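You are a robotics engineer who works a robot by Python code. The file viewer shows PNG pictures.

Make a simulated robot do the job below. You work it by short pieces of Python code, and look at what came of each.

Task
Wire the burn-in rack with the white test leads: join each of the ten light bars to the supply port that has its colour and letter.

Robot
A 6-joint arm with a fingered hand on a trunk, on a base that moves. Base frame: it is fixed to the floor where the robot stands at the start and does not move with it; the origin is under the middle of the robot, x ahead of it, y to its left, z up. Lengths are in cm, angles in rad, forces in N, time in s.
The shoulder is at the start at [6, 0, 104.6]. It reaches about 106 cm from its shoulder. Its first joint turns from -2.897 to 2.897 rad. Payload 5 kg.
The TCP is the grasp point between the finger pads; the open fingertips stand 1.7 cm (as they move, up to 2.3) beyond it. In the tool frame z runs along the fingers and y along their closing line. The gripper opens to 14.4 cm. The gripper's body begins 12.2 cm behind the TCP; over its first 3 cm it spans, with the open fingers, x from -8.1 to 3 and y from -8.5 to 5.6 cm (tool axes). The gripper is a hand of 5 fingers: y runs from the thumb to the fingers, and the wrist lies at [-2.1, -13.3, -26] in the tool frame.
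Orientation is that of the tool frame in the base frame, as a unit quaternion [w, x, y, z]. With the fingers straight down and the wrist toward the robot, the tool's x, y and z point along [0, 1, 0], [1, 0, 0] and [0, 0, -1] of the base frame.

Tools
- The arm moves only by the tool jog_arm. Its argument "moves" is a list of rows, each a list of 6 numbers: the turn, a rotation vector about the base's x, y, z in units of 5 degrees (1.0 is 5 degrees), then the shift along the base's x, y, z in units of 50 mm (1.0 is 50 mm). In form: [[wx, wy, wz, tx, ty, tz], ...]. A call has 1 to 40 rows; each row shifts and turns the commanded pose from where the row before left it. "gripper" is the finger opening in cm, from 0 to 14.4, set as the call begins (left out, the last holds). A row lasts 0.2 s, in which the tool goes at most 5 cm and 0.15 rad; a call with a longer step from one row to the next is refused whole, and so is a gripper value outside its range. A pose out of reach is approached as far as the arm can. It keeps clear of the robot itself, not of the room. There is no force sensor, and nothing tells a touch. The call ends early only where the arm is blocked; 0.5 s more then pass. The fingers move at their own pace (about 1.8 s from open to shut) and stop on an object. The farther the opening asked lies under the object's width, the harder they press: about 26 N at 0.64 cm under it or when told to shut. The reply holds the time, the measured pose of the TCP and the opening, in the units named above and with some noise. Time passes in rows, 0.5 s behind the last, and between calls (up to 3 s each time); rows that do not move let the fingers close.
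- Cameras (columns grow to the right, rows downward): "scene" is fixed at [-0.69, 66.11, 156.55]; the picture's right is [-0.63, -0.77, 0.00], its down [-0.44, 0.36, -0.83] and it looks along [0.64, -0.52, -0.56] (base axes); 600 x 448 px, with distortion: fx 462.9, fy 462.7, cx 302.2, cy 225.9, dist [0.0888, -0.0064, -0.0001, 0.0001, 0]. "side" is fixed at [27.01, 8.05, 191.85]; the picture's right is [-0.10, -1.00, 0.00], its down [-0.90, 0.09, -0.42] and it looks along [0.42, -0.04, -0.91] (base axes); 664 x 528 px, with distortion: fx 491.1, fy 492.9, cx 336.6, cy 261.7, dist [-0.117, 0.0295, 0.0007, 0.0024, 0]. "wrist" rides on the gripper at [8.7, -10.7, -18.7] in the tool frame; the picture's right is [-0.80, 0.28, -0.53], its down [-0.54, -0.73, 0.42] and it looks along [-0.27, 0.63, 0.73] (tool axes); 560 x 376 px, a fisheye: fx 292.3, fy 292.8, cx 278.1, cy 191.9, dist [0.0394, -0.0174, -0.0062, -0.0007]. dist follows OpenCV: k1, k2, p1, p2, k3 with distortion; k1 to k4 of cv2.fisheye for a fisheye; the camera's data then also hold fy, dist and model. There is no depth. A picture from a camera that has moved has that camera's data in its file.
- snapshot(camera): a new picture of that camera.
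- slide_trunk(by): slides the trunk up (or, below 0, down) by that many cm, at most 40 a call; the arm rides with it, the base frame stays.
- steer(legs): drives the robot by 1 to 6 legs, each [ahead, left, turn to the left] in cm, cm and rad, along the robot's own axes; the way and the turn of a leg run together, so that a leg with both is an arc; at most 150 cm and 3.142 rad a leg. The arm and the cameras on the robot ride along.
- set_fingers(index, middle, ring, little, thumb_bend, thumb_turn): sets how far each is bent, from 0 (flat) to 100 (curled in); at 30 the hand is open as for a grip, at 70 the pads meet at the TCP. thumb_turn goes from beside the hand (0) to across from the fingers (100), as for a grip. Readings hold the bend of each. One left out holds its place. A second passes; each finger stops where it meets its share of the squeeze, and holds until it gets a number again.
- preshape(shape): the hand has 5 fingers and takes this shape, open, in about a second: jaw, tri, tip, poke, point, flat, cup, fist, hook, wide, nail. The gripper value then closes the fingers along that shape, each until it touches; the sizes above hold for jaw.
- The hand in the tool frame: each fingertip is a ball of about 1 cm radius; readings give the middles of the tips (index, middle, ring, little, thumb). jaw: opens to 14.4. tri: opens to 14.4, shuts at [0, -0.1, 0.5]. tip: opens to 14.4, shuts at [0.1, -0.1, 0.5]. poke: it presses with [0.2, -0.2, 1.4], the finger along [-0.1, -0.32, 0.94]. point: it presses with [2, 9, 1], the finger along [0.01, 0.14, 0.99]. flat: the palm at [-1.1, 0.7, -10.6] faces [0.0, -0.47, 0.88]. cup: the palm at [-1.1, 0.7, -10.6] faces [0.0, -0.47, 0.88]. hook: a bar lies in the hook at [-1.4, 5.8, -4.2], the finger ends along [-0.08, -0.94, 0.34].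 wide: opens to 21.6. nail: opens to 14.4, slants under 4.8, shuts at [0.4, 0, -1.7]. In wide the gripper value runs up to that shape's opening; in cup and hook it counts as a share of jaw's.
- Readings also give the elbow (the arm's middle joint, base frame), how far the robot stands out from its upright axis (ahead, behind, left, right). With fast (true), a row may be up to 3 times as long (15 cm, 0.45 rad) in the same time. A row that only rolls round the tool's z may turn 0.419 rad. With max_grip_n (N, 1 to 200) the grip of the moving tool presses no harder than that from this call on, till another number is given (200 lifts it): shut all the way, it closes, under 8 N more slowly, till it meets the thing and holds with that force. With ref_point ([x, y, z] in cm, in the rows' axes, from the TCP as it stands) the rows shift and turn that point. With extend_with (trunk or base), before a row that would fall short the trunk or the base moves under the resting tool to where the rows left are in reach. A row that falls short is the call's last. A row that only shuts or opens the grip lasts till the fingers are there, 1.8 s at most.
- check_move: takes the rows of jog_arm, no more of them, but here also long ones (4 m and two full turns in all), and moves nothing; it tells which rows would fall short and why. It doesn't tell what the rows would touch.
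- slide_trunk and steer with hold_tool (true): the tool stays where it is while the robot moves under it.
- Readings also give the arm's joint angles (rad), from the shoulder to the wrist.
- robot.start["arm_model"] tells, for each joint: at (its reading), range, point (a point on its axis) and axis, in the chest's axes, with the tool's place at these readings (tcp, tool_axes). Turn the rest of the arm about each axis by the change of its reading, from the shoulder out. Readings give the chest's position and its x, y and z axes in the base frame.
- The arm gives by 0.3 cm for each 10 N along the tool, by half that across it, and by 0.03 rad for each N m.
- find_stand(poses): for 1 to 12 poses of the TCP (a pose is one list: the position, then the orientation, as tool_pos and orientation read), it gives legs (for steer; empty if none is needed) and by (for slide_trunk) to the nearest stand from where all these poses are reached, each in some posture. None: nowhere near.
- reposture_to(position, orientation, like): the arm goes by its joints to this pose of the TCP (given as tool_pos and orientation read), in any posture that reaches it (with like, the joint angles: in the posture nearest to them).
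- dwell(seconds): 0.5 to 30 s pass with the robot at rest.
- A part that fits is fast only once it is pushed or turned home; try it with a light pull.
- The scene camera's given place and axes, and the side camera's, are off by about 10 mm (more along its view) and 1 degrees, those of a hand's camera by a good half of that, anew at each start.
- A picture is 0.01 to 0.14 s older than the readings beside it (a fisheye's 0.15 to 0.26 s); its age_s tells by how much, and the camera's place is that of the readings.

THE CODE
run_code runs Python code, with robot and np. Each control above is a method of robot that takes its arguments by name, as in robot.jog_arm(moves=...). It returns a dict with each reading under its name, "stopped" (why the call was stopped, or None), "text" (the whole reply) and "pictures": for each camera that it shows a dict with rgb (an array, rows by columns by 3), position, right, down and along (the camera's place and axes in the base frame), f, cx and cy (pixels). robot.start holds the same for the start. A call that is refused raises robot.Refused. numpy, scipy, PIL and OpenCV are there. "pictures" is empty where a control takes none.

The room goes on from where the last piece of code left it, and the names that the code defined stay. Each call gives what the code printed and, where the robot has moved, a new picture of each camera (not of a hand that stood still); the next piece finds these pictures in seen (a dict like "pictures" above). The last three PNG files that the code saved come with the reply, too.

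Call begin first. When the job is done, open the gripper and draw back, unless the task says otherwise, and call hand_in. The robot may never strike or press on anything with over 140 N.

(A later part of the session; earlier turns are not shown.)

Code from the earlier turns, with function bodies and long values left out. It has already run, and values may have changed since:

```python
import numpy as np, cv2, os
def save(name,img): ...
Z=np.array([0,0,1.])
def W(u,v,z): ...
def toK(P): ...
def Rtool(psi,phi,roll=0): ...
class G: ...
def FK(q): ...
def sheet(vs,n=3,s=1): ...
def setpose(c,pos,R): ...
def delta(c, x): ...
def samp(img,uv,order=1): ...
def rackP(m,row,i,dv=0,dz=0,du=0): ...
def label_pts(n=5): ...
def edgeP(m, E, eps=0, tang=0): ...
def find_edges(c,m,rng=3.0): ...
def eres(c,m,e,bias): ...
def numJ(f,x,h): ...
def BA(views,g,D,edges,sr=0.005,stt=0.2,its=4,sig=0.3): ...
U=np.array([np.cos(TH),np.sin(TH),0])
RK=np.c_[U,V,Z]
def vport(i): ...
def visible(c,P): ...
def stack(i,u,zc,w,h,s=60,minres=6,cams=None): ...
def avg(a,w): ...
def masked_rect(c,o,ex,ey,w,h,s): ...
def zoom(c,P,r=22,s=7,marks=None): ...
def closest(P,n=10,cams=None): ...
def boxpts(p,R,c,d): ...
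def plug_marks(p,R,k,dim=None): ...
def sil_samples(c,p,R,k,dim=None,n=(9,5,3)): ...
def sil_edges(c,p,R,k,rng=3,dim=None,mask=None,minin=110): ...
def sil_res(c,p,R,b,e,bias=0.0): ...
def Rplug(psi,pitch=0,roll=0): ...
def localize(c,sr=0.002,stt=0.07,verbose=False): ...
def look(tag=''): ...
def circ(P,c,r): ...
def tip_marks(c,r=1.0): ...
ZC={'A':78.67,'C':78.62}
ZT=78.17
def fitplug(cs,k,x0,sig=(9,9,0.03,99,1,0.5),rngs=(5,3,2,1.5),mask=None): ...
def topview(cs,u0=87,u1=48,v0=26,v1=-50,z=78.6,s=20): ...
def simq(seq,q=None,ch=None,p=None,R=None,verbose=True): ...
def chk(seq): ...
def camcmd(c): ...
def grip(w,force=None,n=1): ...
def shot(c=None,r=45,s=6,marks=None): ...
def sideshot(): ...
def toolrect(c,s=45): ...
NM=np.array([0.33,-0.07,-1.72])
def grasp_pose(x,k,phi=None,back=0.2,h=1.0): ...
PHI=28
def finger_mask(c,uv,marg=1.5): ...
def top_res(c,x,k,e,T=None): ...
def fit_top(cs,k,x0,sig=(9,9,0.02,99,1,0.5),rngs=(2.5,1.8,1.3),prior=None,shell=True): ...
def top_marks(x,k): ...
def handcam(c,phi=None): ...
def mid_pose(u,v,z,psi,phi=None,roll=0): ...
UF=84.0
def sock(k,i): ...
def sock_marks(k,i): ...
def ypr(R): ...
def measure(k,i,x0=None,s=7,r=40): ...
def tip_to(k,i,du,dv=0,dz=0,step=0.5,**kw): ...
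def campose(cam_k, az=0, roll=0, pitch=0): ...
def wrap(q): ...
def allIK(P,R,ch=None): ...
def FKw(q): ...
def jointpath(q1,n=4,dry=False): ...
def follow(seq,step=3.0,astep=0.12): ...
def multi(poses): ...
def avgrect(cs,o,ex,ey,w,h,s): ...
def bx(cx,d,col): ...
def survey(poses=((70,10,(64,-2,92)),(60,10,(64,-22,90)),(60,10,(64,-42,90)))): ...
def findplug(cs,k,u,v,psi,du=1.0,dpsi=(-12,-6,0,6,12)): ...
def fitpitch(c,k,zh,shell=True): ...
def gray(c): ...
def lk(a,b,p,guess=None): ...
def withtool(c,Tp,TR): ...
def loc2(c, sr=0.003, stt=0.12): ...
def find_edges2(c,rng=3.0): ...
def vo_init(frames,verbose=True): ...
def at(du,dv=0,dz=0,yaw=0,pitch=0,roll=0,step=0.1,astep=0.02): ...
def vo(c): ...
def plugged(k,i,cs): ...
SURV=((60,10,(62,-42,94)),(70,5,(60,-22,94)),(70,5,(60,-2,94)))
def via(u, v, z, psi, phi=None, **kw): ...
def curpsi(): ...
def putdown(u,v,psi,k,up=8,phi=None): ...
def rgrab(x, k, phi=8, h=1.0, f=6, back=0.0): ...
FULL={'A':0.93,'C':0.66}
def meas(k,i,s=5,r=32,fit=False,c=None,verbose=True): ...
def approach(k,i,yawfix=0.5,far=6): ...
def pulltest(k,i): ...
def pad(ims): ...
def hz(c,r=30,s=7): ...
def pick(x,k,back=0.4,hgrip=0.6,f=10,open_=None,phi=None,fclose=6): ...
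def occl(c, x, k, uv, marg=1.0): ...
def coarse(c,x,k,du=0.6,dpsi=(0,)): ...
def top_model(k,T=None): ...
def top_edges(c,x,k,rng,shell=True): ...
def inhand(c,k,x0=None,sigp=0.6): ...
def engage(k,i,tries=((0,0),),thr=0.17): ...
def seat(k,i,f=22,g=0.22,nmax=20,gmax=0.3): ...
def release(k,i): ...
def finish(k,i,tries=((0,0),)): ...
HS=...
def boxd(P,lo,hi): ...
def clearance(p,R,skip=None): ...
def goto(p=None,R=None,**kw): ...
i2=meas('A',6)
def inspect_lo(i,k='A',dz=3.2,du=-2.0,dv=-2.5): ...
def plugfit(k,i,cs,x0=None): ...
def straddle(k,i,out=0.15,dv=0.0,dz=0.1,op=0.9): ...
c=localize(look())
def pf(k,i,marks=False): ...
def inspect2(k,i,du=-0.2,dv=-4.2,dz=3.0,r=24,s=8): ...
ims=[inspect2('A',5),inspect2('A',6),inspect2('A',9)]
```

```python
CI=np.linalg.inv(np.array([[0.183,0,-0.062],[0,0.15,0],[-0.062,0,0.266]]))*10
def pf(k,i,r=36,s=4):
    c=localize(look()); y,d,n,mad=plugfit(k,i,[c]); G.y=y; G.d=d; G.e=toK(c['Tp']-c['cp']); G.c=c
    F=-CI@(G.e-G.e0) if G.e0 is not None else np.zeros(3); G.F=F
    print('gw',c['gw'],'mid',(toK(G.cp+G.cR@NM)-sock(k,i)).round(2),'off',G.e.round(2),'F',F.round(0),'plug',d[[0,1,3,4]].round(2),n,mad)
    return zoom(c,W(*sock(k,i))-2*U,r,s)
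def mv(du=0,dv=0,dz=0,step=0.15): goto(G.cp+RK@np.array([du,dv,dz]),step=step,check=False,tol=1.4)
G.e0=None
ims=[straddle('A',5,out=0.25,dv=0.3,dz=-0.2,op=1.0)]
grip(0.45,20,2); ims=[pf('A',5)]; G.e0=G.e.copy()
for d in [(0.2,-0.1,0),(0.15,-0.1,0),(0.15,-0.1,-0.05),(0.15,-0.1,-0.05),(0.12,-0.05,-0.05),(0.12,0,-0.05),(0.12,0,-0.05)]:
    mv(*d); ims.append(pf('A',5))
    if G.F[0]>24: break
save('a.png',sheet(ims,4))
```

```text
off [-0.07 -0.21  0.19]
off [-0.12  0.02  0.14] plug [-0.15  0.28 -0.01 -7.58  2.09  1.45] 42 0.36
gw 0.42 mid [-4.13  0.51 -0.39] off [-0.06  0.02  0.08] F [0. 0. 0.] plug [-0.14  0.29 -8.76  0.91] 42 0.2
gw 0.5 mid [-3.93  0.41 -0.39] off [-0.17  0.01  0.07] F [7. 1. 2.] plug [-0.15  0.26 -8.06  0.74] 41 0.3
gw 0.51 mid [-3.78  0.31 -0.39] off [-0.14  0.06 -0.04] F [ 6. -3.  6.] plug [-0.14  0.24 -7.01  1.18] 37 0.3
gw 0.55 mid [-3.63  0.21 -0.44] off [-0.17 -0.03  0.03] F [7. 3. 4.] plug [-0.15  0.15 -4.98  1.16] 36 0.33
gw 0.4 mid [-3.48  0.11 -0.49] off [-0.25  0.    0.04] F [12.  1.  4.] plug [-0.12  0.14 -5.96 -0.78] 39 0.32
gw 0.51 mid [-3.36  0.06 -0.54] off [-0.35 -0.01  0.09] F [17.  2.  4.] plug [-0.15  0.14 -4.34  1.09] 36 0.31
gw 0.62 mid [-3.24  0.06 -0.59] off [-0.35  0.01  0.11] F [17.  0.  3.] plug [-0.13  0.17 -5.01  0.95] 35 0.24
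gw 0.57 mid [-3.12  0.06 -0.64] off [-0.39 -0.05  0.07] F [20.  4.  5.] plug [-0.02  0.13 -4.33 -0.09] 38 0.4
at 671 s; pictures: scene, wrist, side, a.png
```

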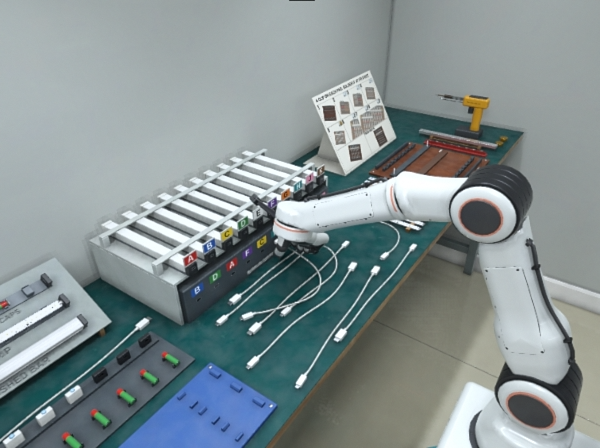

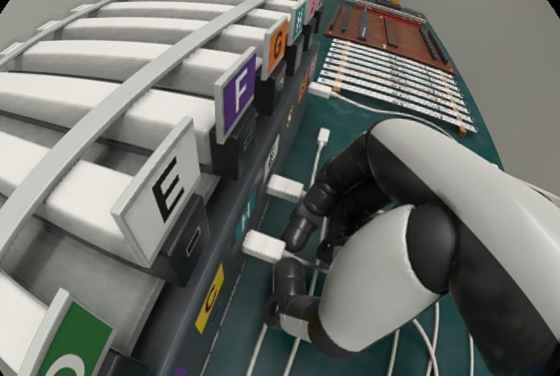

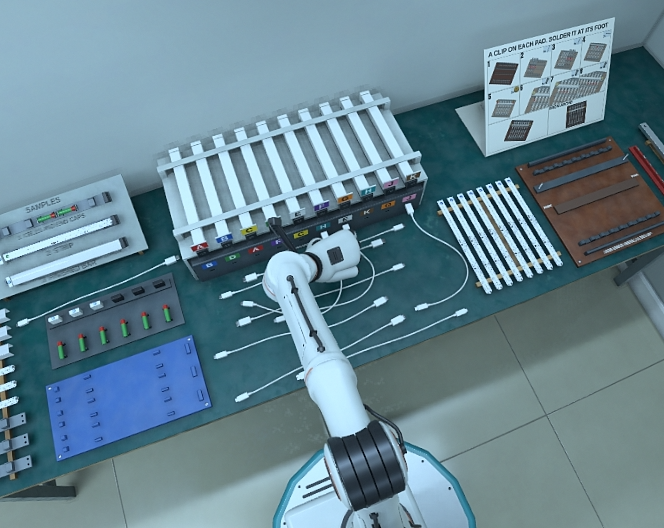

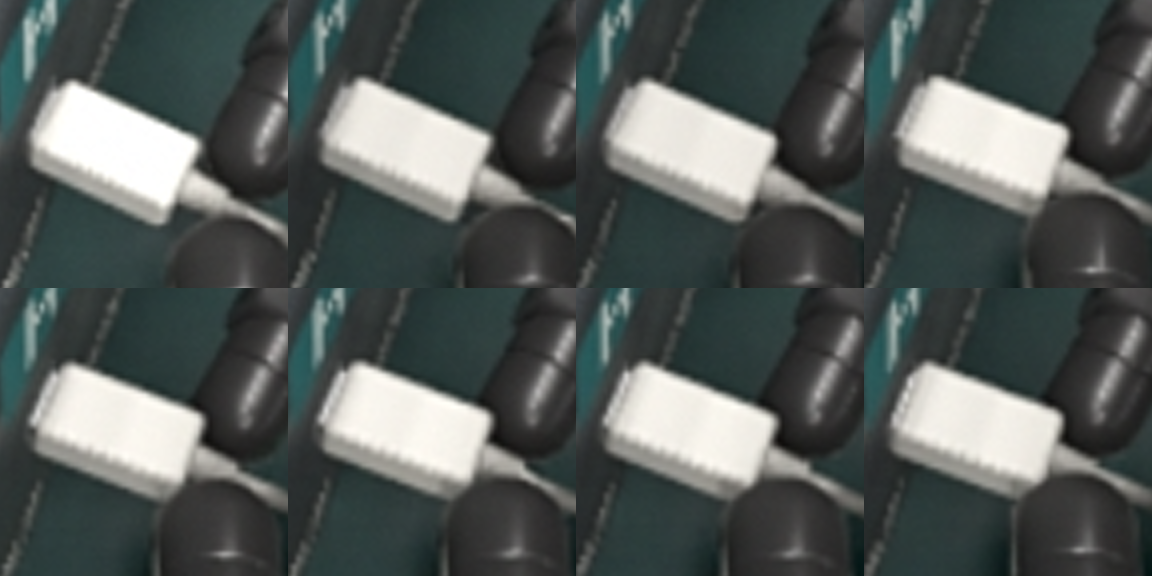

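```python
ims=[]
for d in [(0.05,-0.12,-0.1),(0.05,-0.1,0),(0,0,-0.12),(0,0.15,0),(0,0,0.15),(0,-0.1,0)]:
    mv(*d); ims.append(pf('A',5))
mv(-0.55,0,0.2,0.25); ims.append(pf('A',5)); grip(1.0,20,1); mv(-0.5,0,0,0.5); mv(-0.5,0,2.5,1); robot.dwell(seconds=0.5); G.e0=None; ims.append(pf('A',5))
save('a.png',sheet(ims,4))
G.skip=None
ims=[inspect2('A',5),inspect2('A',6),inspect2('A',9)]
save('b.png',sheet(ims,3))
```

```text
gw 0.54 mid [-3.07 -0.06 -0.74] off [-0.43 -0.02  0.2 ] F [20.  3.  0.] plug [-0.01  0.08 -3.38 -0.65] 38 0.39
gw 0.59 mid [-3.02 -0.16 -0.74] off [-0.41  0.04  0.13] F [20. -1.  3.] plug [ 0.    0.11 -2.56  0.33] 38 0.31
gw 0.6 mid [-3.02 -0.16 -0.86] off [-0.43  0.05  0.22] F [20. -2. -1.] plug [-0.01  0.11 -2.94  0.43] 39 0.37
gw 0.63 mid [-3.02 -0.01 -0.86] off [-0.42 -0.11  0.2 ] F [20.  9.  0.] plug [ 0.01  0.11 -2.27  1.45] 37 0.26
gw 0.55 mid [-3.02 -0.01 -0.71] off [-0.39 -0.07  0.12] F [19.  6.  3.] plug [-0.03  0.1  -3.    0.22] 37 0.32
gw 0.65 mid [-3.02 -0.11 -0.71] off [-0.4  0.   0.1] F [20.  1.  4.] plug [-0.04  0.1  -2.5   0.77] 37 0.25
gw 0.34 mid [-3.57 -0.11 -0.51] off [-0.11  0.03  0.17] F [ 2. -0. -3.] plug [-0.02 -0.05  1.05 -0.11] 42 0.15
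gw 0.99 mid [-4.57 -0.11  1.99] off [-0.07 -0.01 -0.  ] F [0. 0. 0.] plug [-0.03  0.03  0.19  0.8 ] 48 0.22
A 5 cam [ 82.6 -11.7 105.1] plug [ 0.17  0.17  0.   -1.32 -0.55  0.03] 54 0.14
A 6 cam [ 82.5 -17.3 105.1] plug [ 0.16  0.35  0.   -2.12  0.26 -0.06] 57 0.1
A 9 cam [ 82.5 -34.7 104.9] plug [ 0.18  0.39  0.   -5.1   1.3  -0.16] 56 0.17
at 685 s; pictures: scene, wrist, side, a.png, b.png
```

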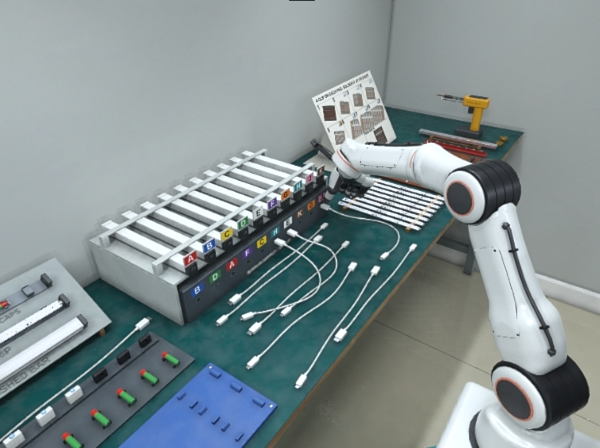

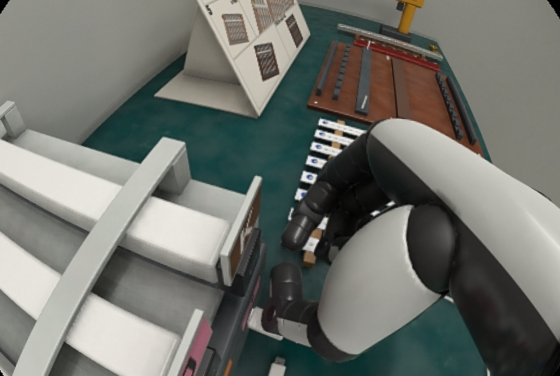

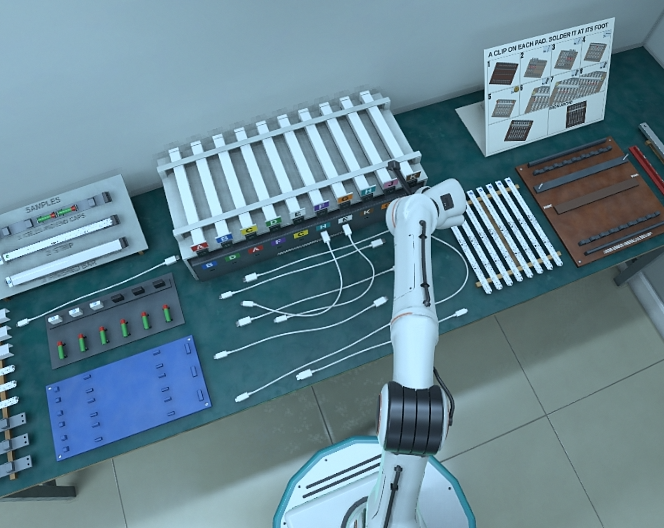

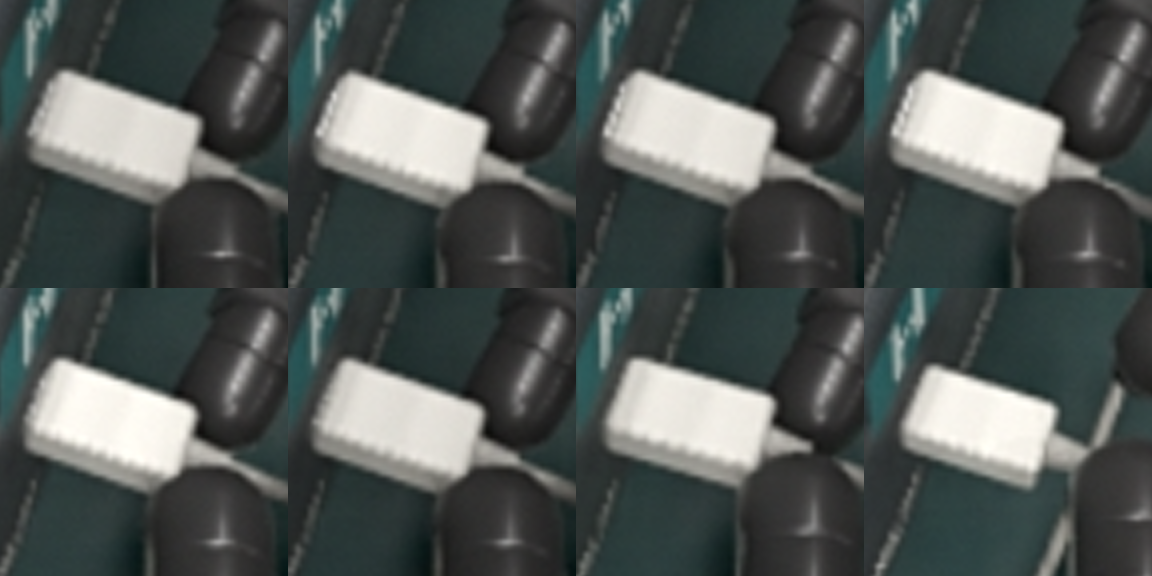

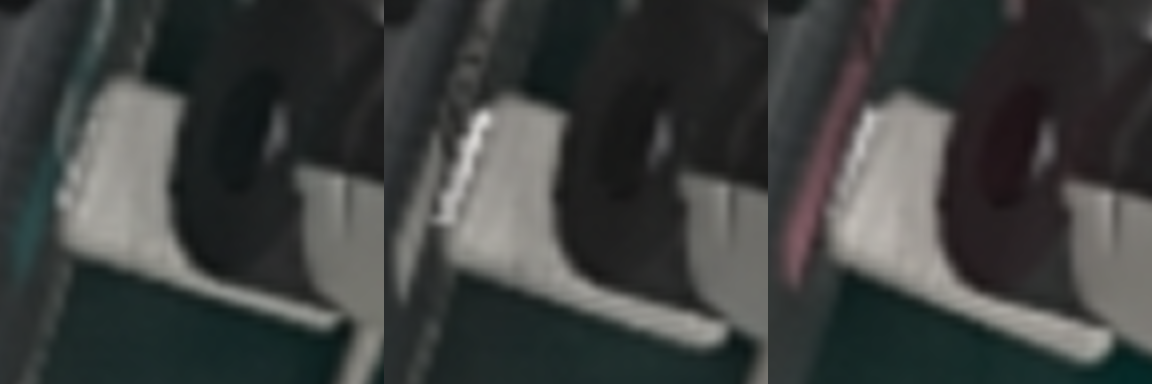

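```python
via(74,-40,92,0,step=2.5,grip=2.4,force=20)
via(62,-42,94,60,10)
cs=survey(SURV); G.cs=cs
save('a.png',topview(cs,s=16))
```

```text
at 694 s; pictures: scene, wrist, side, a.png
```

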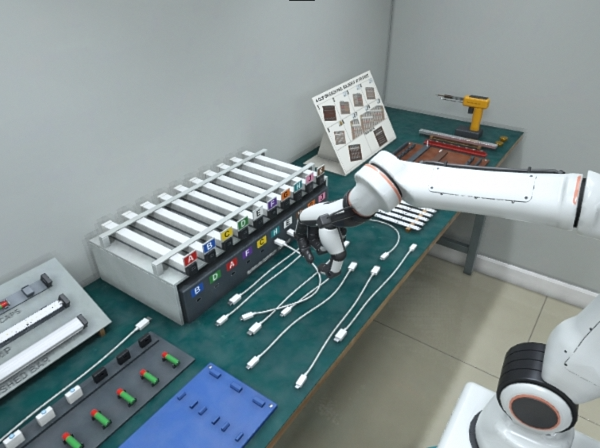

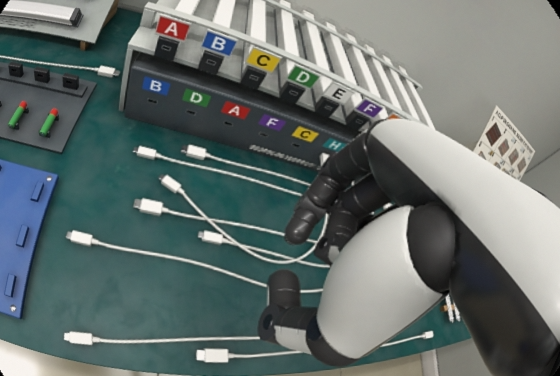

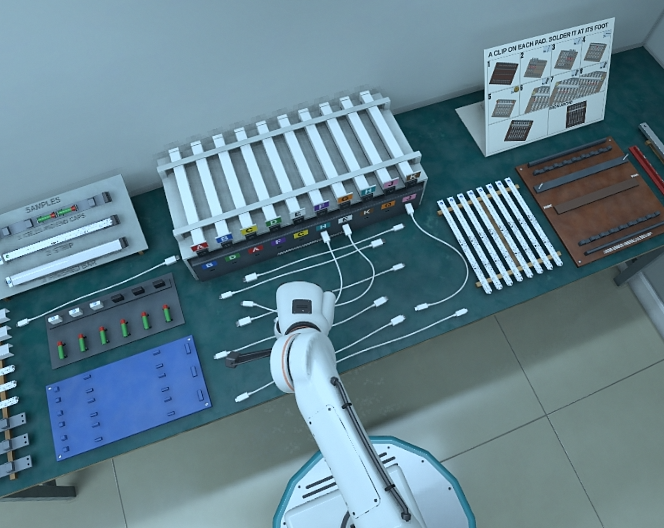

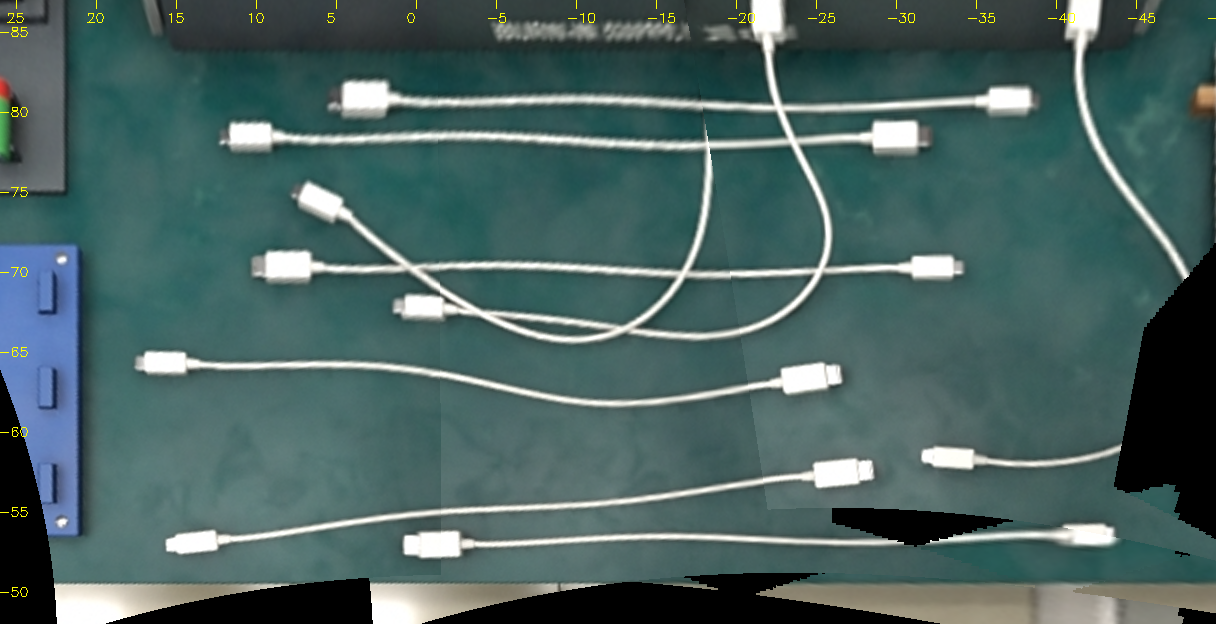

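```python
x=findplug(G.cs,'A',63.4,-24.3,-85)
via(63,-15,90,0); 
ims=pick(x,'A',f=15)
save('a.png',sheet(ims,3))
```

```text
plug A [ 63.25 -24.37  78.67 -81.61   0.26   0.  ] 91 0.25
refit [ 0.14 -0.2  -0.   -0.4  -0.    0.28] 39 0.18
closed gw 1.37 read-cmd [-0.    0.17  0.3 ] inhand [0.02 0.16 1.09 1.09 0.04 0.09]
lifted gw 1.01 inhand [-0.05  0.2   1.09  4.18  0.02  0.09] 29 0.29
at 708 s; pictures: scene, wrist, side, a.png
```

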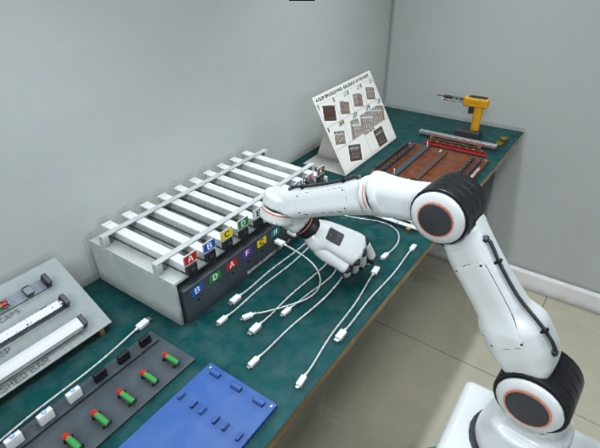

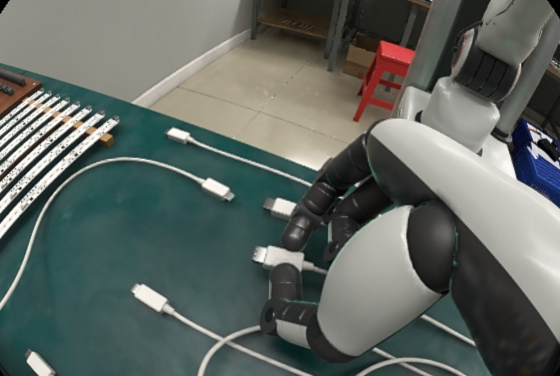

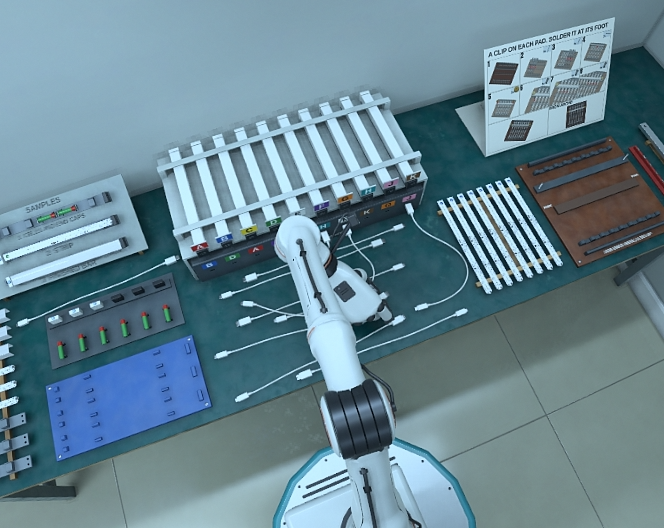

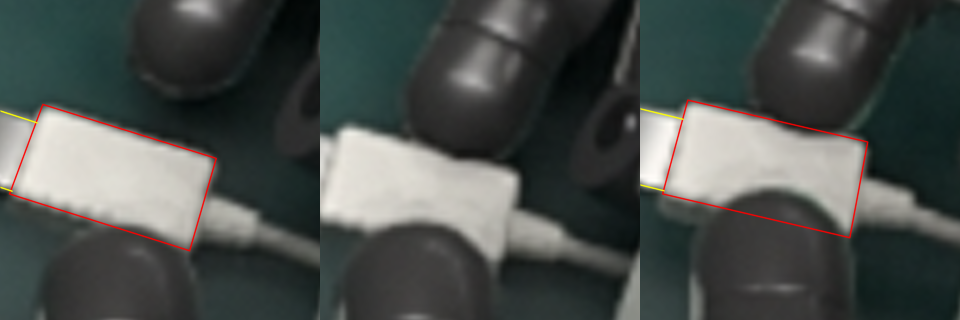

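```python
via(62.5,-43,82.5,-80,step=2); via(70,-41,84,-35,step=1.5); via(74,-36,84.5,-5,step=1.5)
ims=[approach('A',8)]
save('a.png',sheet(ims,1))
```

```text
inhand [ 0.02  0.43  1.09  0.27  0.03 -0.13] 20 0.16 gw 0.85
Traceback (most recent call last):
  File "code94", line 2, in <module>
    ims=[approach('A',8)]
         ~~~~~~~~^^^^^^^
  File "code67", line 16, in approach
    goto(G.p0-du*U,R,step=0.3); fr.append(look())
    ~~~~^^^^^^^^^^^^^^^^^^^^^^
  File "code76", line 18, in goto
    if d<min(c0-0.05,0.3 if nm=='rack' else -0.35): raise RuntimeError('clearance %.2f to %s at t=%.2f'%(d,nm,t))
                                                    ^^^^^^^^^^^^^^^^^^^^^^^^^^^^^^^^^^^^^^^^^^^^^^^^^^^^^^^^^^^^^
RuntimeError: clearance -0.35 to A9 at t=0.67
at 722 s; pictures: scene, wrist, side
```

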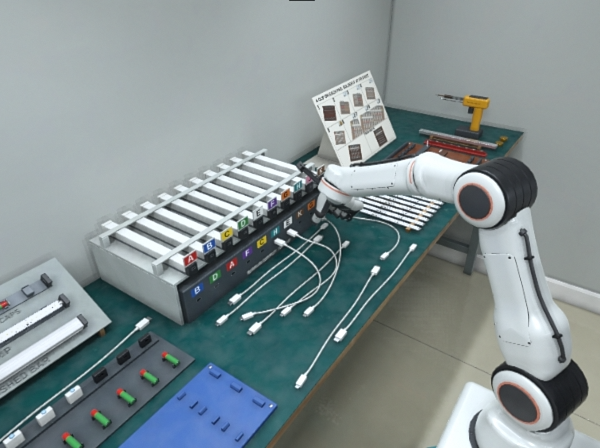

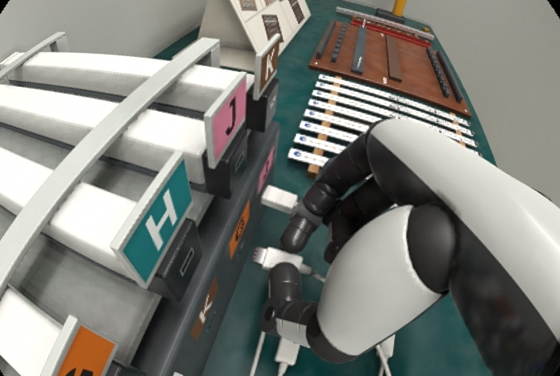

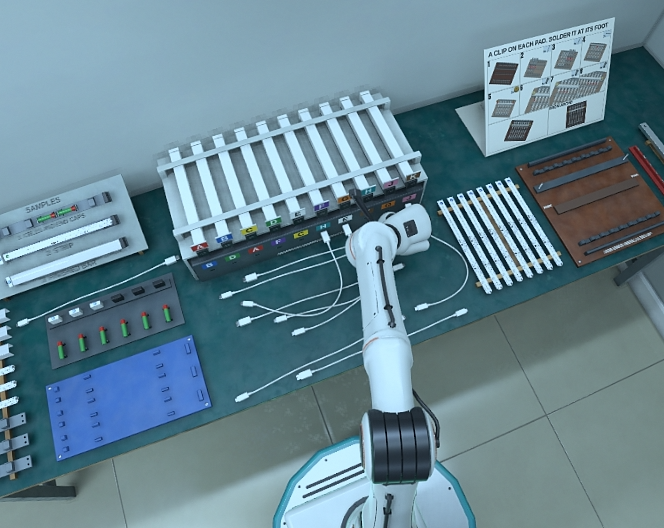

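```python
i0=hz(look())
grip(0,7,1)
goto(G.cp-4*U+0.5*Z,step=1.2); via(71,-39,83,-30,step=1.5); via(66.5,-40.5,81,-48,step=1.5); i1=hz(look())
putdown(66.5,-40.5,-48,'A',up=6)
c=localize(look()); x=findplug([c],'A',66.7,-40.7,-48,du=1.2)
save('a.png',sheet([i0,i1,zoom(c,W(*x[:3]),30,7,top_marks(x,'A'))],3))
```

```text
Traceback (most recent call last):
  File "code95", line 5, in <module>
    c=localize(look()); x=findplug([c],'A',66.7,-40.7,-48,du=1.2)
                          ~~~~~~~~^^^^^^^^^^^^^^^^^^^^^^^^^^^^^^^
  File "code52", line 5, in findplug
    x=coarse(cs[0],x,k,du,dpsi); x,n,mad=fit_top(cs[:2],k,x,sig=(9,9,0.02,99,0.7,0.5),shell=False)
             ~~^^^
IndexError: list index out of range
at 731 s; pictures: scene, wrist, side
```

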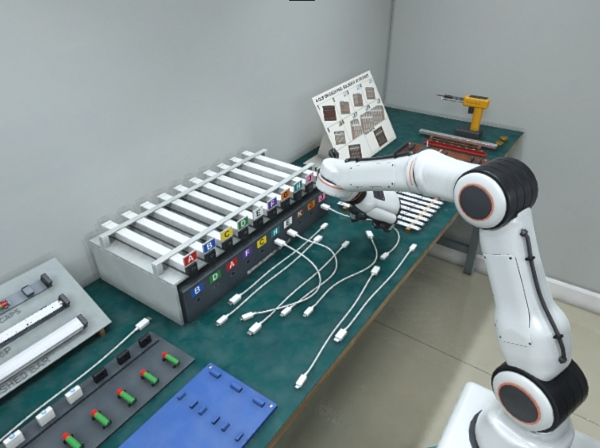

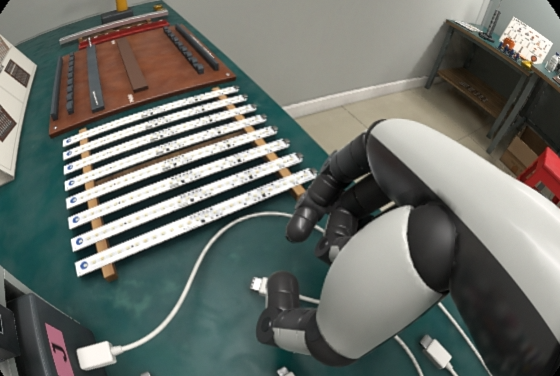

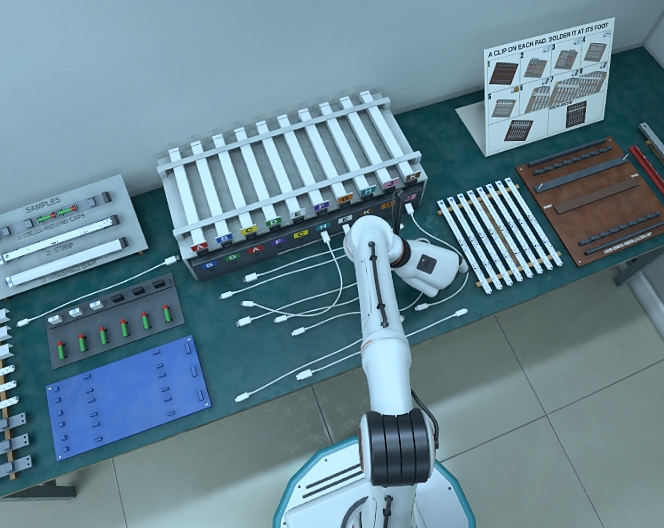

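```python
def refind(k,u,v,psi,du=1.2,h=5,dpsi=(-18,-12,-6,0,6,12,18)):
    a=np.radians(psi+90); via(u+2.0*np.cos(a),v+2.0*np.sin(a),ZT+h,psi,step=2,grip=2.6,force=20); robot.dwell(seconds=0.5)
    c=camcmd(look()); x=findplug([c],k,u,v,psi,du=du,dpsi=dpsi); return x,zoom(c,W(*x[:3]),30,7,top_marks(x,k))
x,i2=refind('A',66.7,-40.7,-48)
save('a.png',sheet([i0,i1,i2],3))
```

```text
Traceback (most recent call last):
  File "code96", line 4, in <module>
    x,i2=refind('A',66.7,-40.7,-48)
         ~~~~~~^^^^^^^^^^^^^^^^^^^^
  File "code96", line 3, in refind
    c=camcmd(look()); x=findplug([c],k,u,v,psi,du=du,dpsi=dpsi); return x,zoom(c,W(*x[:3]),30,7,top_marks(x,k))
                        ~~~~~~~~^^^^^^^^^^^^^^^^^^^^^^^^^^^^^^^
  File "code52", line 5, in findplug
    x=coarse(cs[0],x,k,du,dpsi); x,n,mad=fit_top(cs[:2],k,x,sig=(9,9,0.02,99,0.7,0.5),shell=False)
             ~~^^^
IndexError: list index out of range
at 732 s; pictures: scene, wrist, side
```

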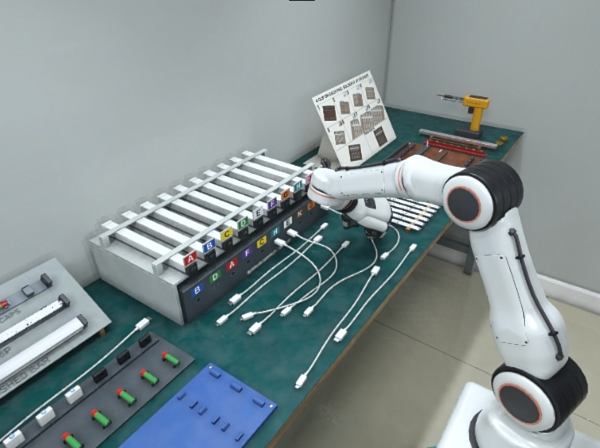

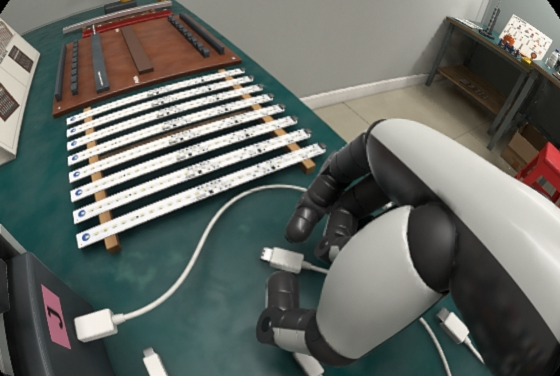

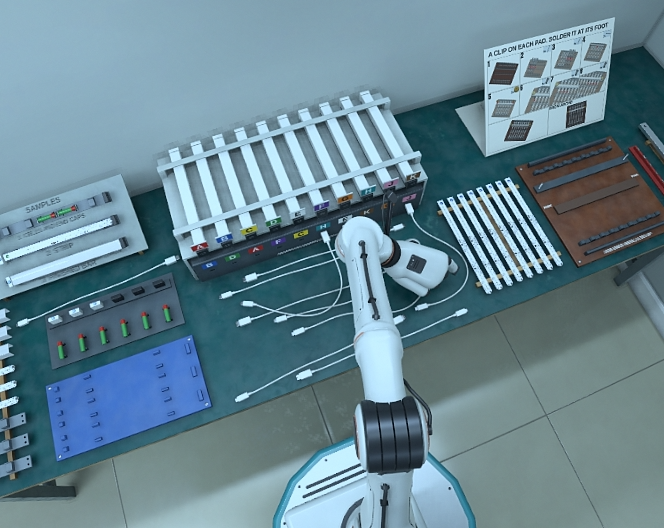

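```python
def findplug(cs,k,u,v,psi,du=1.0,dpsi=(-12,-6,0,6,12)):
    x=np.array([u,v,ZC[k],psi,0,0.])
    cs=[c for c in cs if visible(c,np.array([W(u,v,ZC[k])])).all()] or list(cs); cs.sort(key=lambda c:np.linalg.norm(c['position']-W(u,v,ZC[k])))
    x=coarse(cs[0],x,k,du,dpsi); x,n,mad=fit_top(cs[:2],k,x,sig=(9,9,0.02,99,0.7,0.5),shell=False)
    print('plug',k,x.round(2),n,mad); G.fc=cs[0]
    return x
x,i2=refind('A',66.7,-40.7,-48)
ims=pick(x,'A',f=6,hgrip=0.5)
robot.dwell(seconds=2); c=look(); print(c['gw'],inhand(c,'A',G.xi)[0].round(2))
save('a.png',sheet(pad([i0,i1,i2]+ims),3))
```

```text
plug A [ 66.91 -40.92  78.67 -46.33  -0.04   0.2 ] 38 0.27
refit [ 0.12  0.11 -0.    1.14  0.    0.07] 32 0.21
closed gw 1.36 read-cmd [0.01 0.07 0.44] inhand [-0.13  0.1   1.09  1.01  0.01  0.41]
lifted gw 1.1 inhand [-0.12  0.17  1.09  1.92  0.02  0.31] 28 0.27
1.1 [-0.12  0.17  1.09  1.83  0.02  0.33]
at 742 s; pictures: scene, wrist, side, a.png
```

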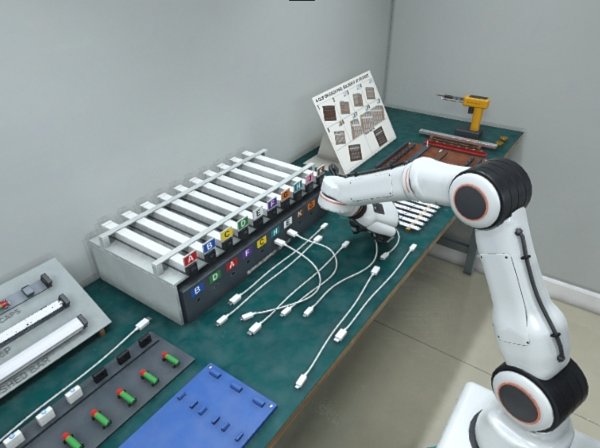

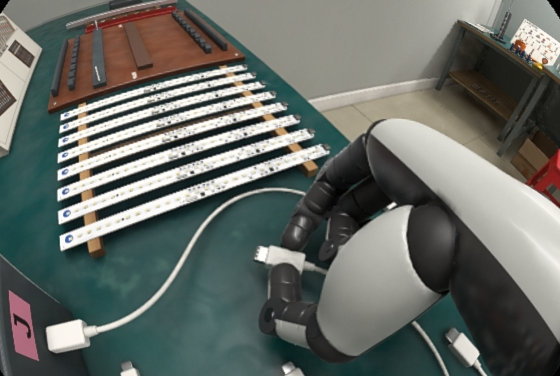

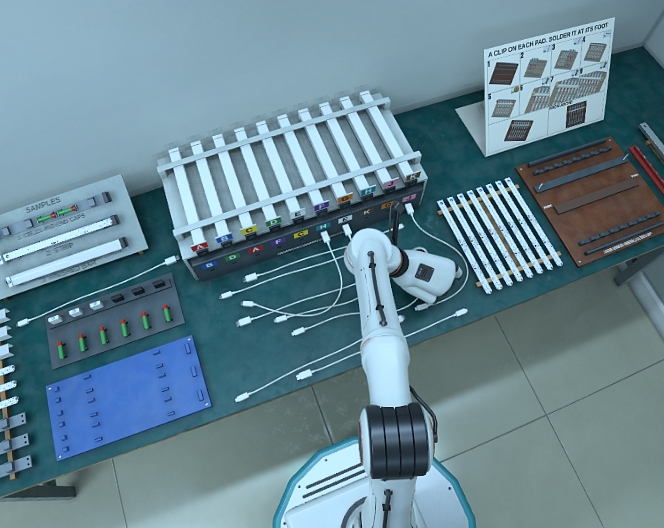

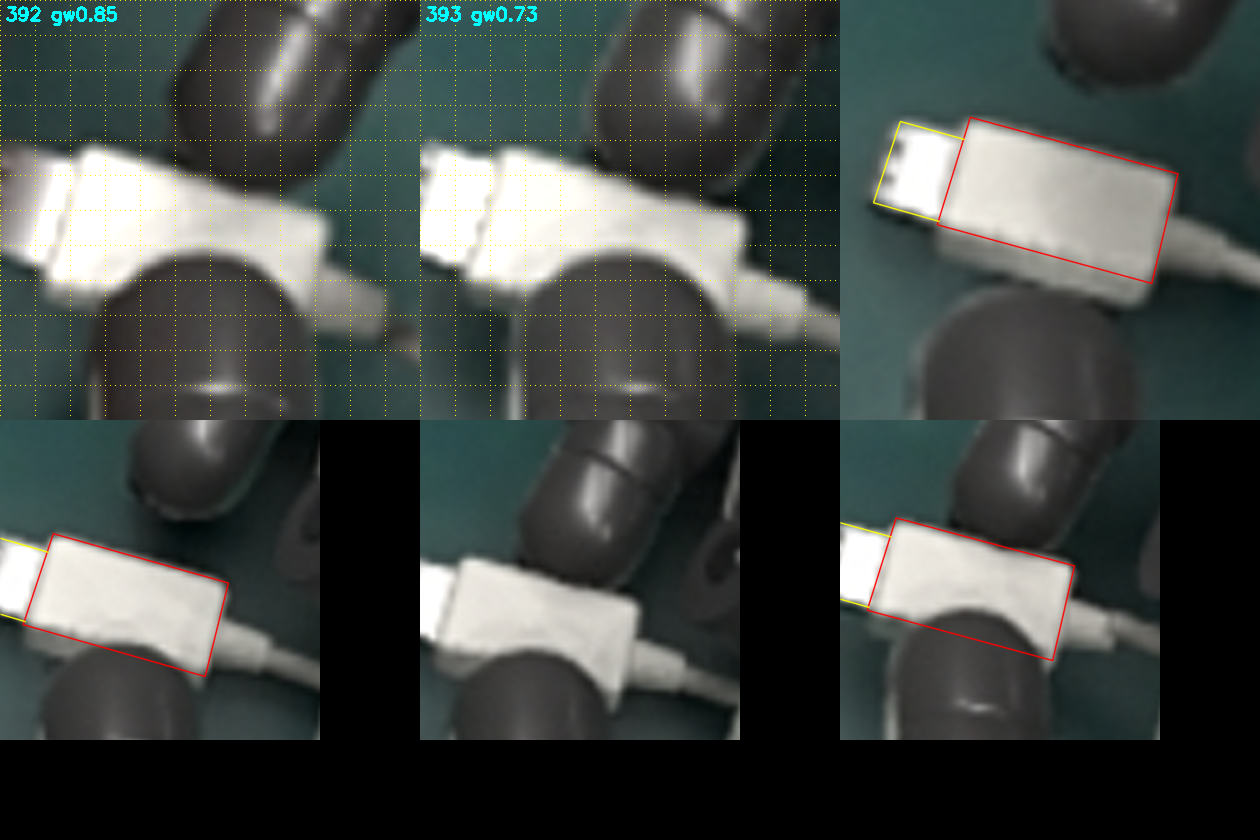

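```python
Rz=Rtool(0,PHI); Pk=toK((HS[:,:3]-NM)@Rz.T); IDX=[int(np.argmin(np.linalg.norm(Pk-np.array(p),axis=1))) for p in ([0.12,-2.07,-0.07],[0.02,-4.57,0.33],[-0.06,2.03,0.06],[-0.49,5.33,0.85])]
def clearance(p,R,skip=None):
    H=HS.copy(); s=(min(G.last['grip_width'],3.0)-2.1)/2; H[IDX[:2],1]+=s; H[IDX[2:],1]-=s
    P=toK(p+H[:,:3]@R.T); r=H[:,3]; out={'rack':(boxd(P,np.array([84,-47.3,70]),np.array([115,18,96.3]))-r).min()}
    for k,i in G.done:
        if (k,i)==skip: continue
        s=sock(k,i); w={'A':0.8,'C':0.63}[k]; out[k+str(i)]=(boxd(P,s-[3.0,w,0.43],s+[0,w,0.43])-r).min()
    n=min(out,key=out.get); return out[n],n
print(HS[IDX])
via(70,-39,84,-30,step=1.5); via(74,-36,84.5,-5,step=1.5)
ims=[approach('A',8)]; print(clearance(G.p0+0.9*U,G.R0))
save('a.png',sheet(ims,1))
```

```text
[[ 0.4   2.   -1.6   0.95]
 [ 0.5   4.5  -2.    1.  ]
 [ 0.3  -2.1  -1.8   1.05]
 [ 0.3  -5.4  -2.7   1.15]]
inhand [-0.09  0.17  1.09  0.23  0.03  0.26] 29 0.28 gw 1.05
vo 105 off [-0.18  0.09 -0.  ] [-0.09 -0.34 -0.05]
 cmd [-0.5 -0.   0. ] give [-0.07 -0.04  0.02] 105 | hand [-0.1   0.17  0.06] 33 | tip [-0.76  0.05  0.03]
(np.float64(-0.08591177039180165), 'A9')
at 752 s; pictures: scene, wrist, side, a.png
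```

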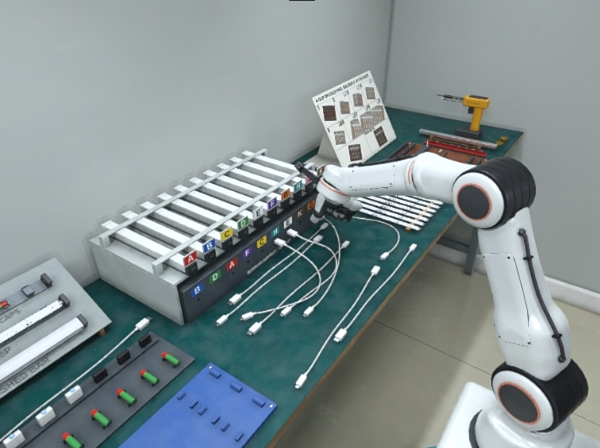

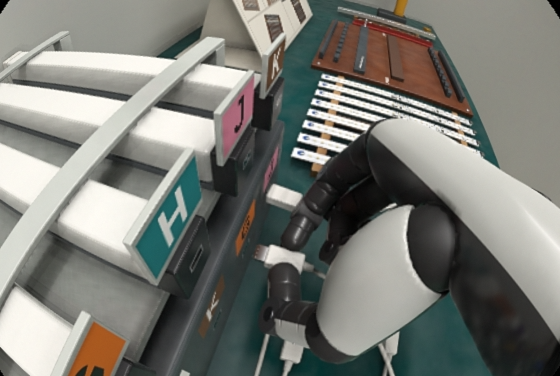

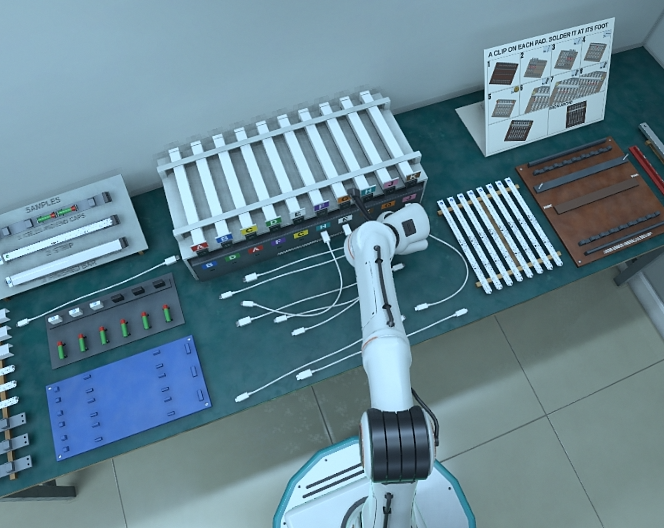

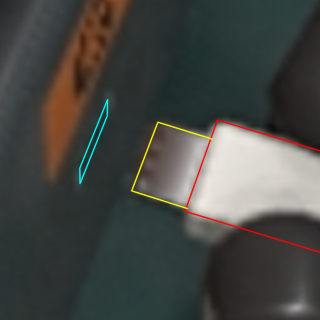

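```python
def release(k,i):
    G.skip=(k,i); grip({'A':1.65,'C':1.3}[k],12,2); goto(G.cp+1.5*Z-0.6*U,step=0.5,check=False); goto(G.cp+1.3*Z-1.9*U,step=1,check=False); robot.dwell(seconds=0.5)
    G.done.add((k,i)); G.skip=None; c=localize(look()); y,d,n,mad=plugfit(k,i,[c]); G.d=d; print('released',k,i,d.round(2),n,mad); return zoom(c,W(*y[:3]),32,5,top_marks(y,k)[:1])
def finish(k,i,tries=((0,0),),f=12,nmax=14):
    G.log=[]; grip(0,f,1); ok,ims=engage(k,i,tries)
    if ok:
        ok,b=seat(k,i,nmax=nmax); ims+=b; print('depths',[float(a) for a in G.log])
        if ok: ok,im=pulltest(k,i); ims.append(im)
        if np.median(G.log[-3:])>0.6*FULL[k]:
            act=toK(G.cp-G.p0)+G.m['give']
            if not ok: at(act[0],act[1],act[2]-0.03)
            ims.append(release(k,i))
    print('RESULT',k,i,ok,(k,i) in G.done); return ok,ims
ok,b=finish('A',8)
save('a.png',sheet(pad(ims+b),4))
```

```text
try 0 0
 cmd [-0.3 -0.   0. ] give [ 0.03  0.06 -0.05] 103 | hand [-0.09  0.14  0.05] 35 | tip [-0.22  0.05 -0.06]
 cmd [-0.2 -0.   0. ] give [-0.04  0.1  -0.12] 101 | hand [-0.09  0.14  0.14] 34 | tip [-0.2   0.07 -0.09]
 cmd [-0.12  0.    0.  ] give [0.02 0.06 0.01] 96 | hand [-0.1   0.13  0.84] 31 | tip [-0.07 -0.01  0.1 ]
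 cmd [ 0.02 -0.    0.  ] give [-0.03  0.03  0.04] 96 | hand [-0.12  0.38 -2.76] 25 | tip [0.   0.07 0.06]
tipped [-0.02  0.25  0.   -3.59 -0.02 -0.1 ]
RESULT A 8 False False
at 756 s; pictures: scene, wrist, side, a.png
```

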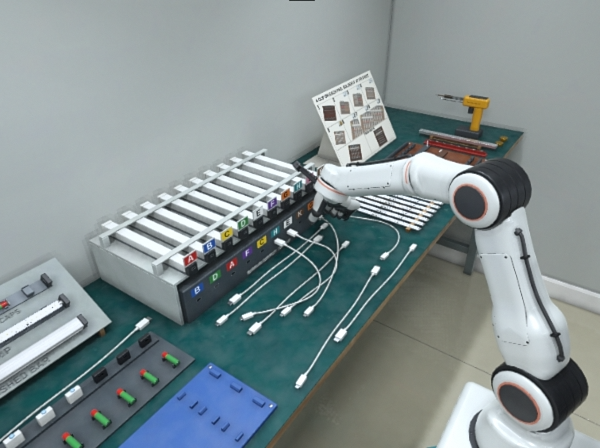

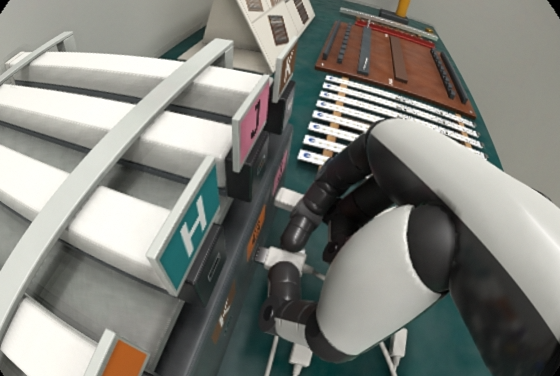

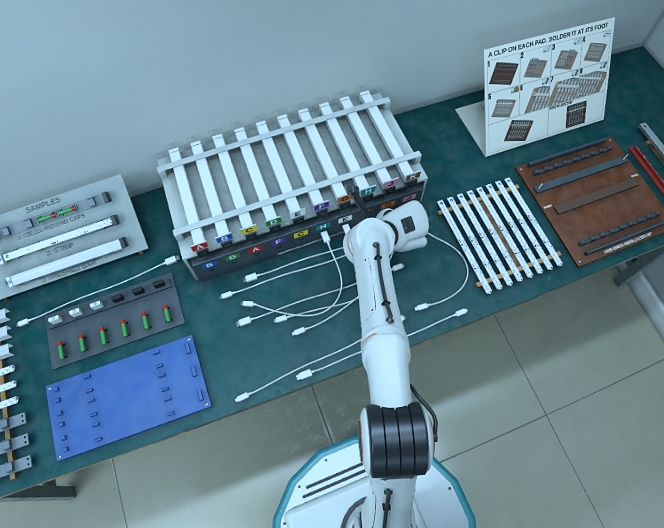

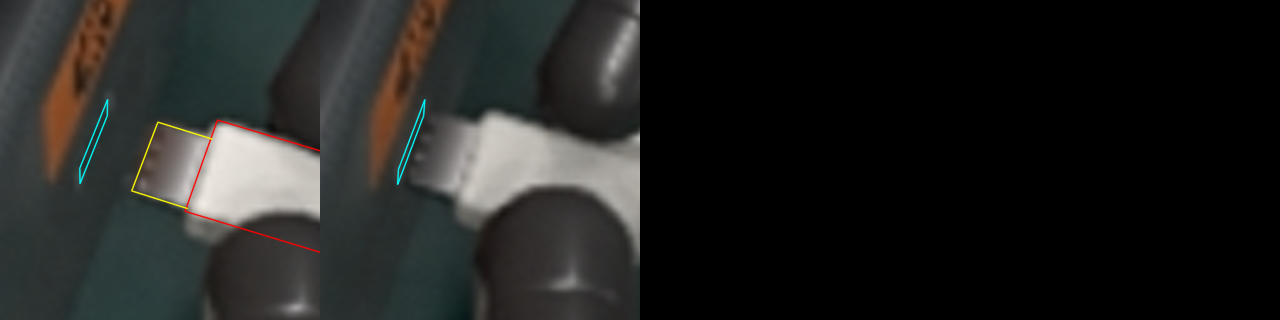

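```python
vs=G.views[-5:]+[look()]
save('a.png',sheet([hz(c,34,6) for c in vs],3))
for c in vs: print(c['id'],c['gw'],inhand(c,'A',np.array([-0.1,0.15,1.09,0,0,0]))[0].round(2),c['tips'][[0,4]].ravel())
```

```text
410 1.05 [-0.1   0.17  1.09  0.06  0.05  0.19] [ 0.43  1.49 -1.58  0.43 -1.79 -1.82]
411 1.08 [-0.09  0.14  1.09  0.02  0.05  0.24] [ 0.49  1.54 -1.64  0.37 -1.86 -1.74]
412 1.08 [-0.09  0.14  1.09 -0.02  0.05  0.21] [ 0.49  1.54 -1.64  0.37 -1.86 -1.74]
413 1.08 [-0.1   0.13  1.09  0.63  0.04  0.17] [ 0.49  1.54 -1.64  0.37 -1.86 -1.74]
414 1.07 [-0.11  0.38  1.09 -2.88  0.01  0.09] [ 0.49  1.29 -1.61  0.37 -1.86 -1.74]
415 1.07 [-0.12  0.38  1.09 -2.73  0.01  0.12] [ 0.49  1.29 -1.61  0.37 -1.86 -1.74]
at 756 s; pictures: a.png
```

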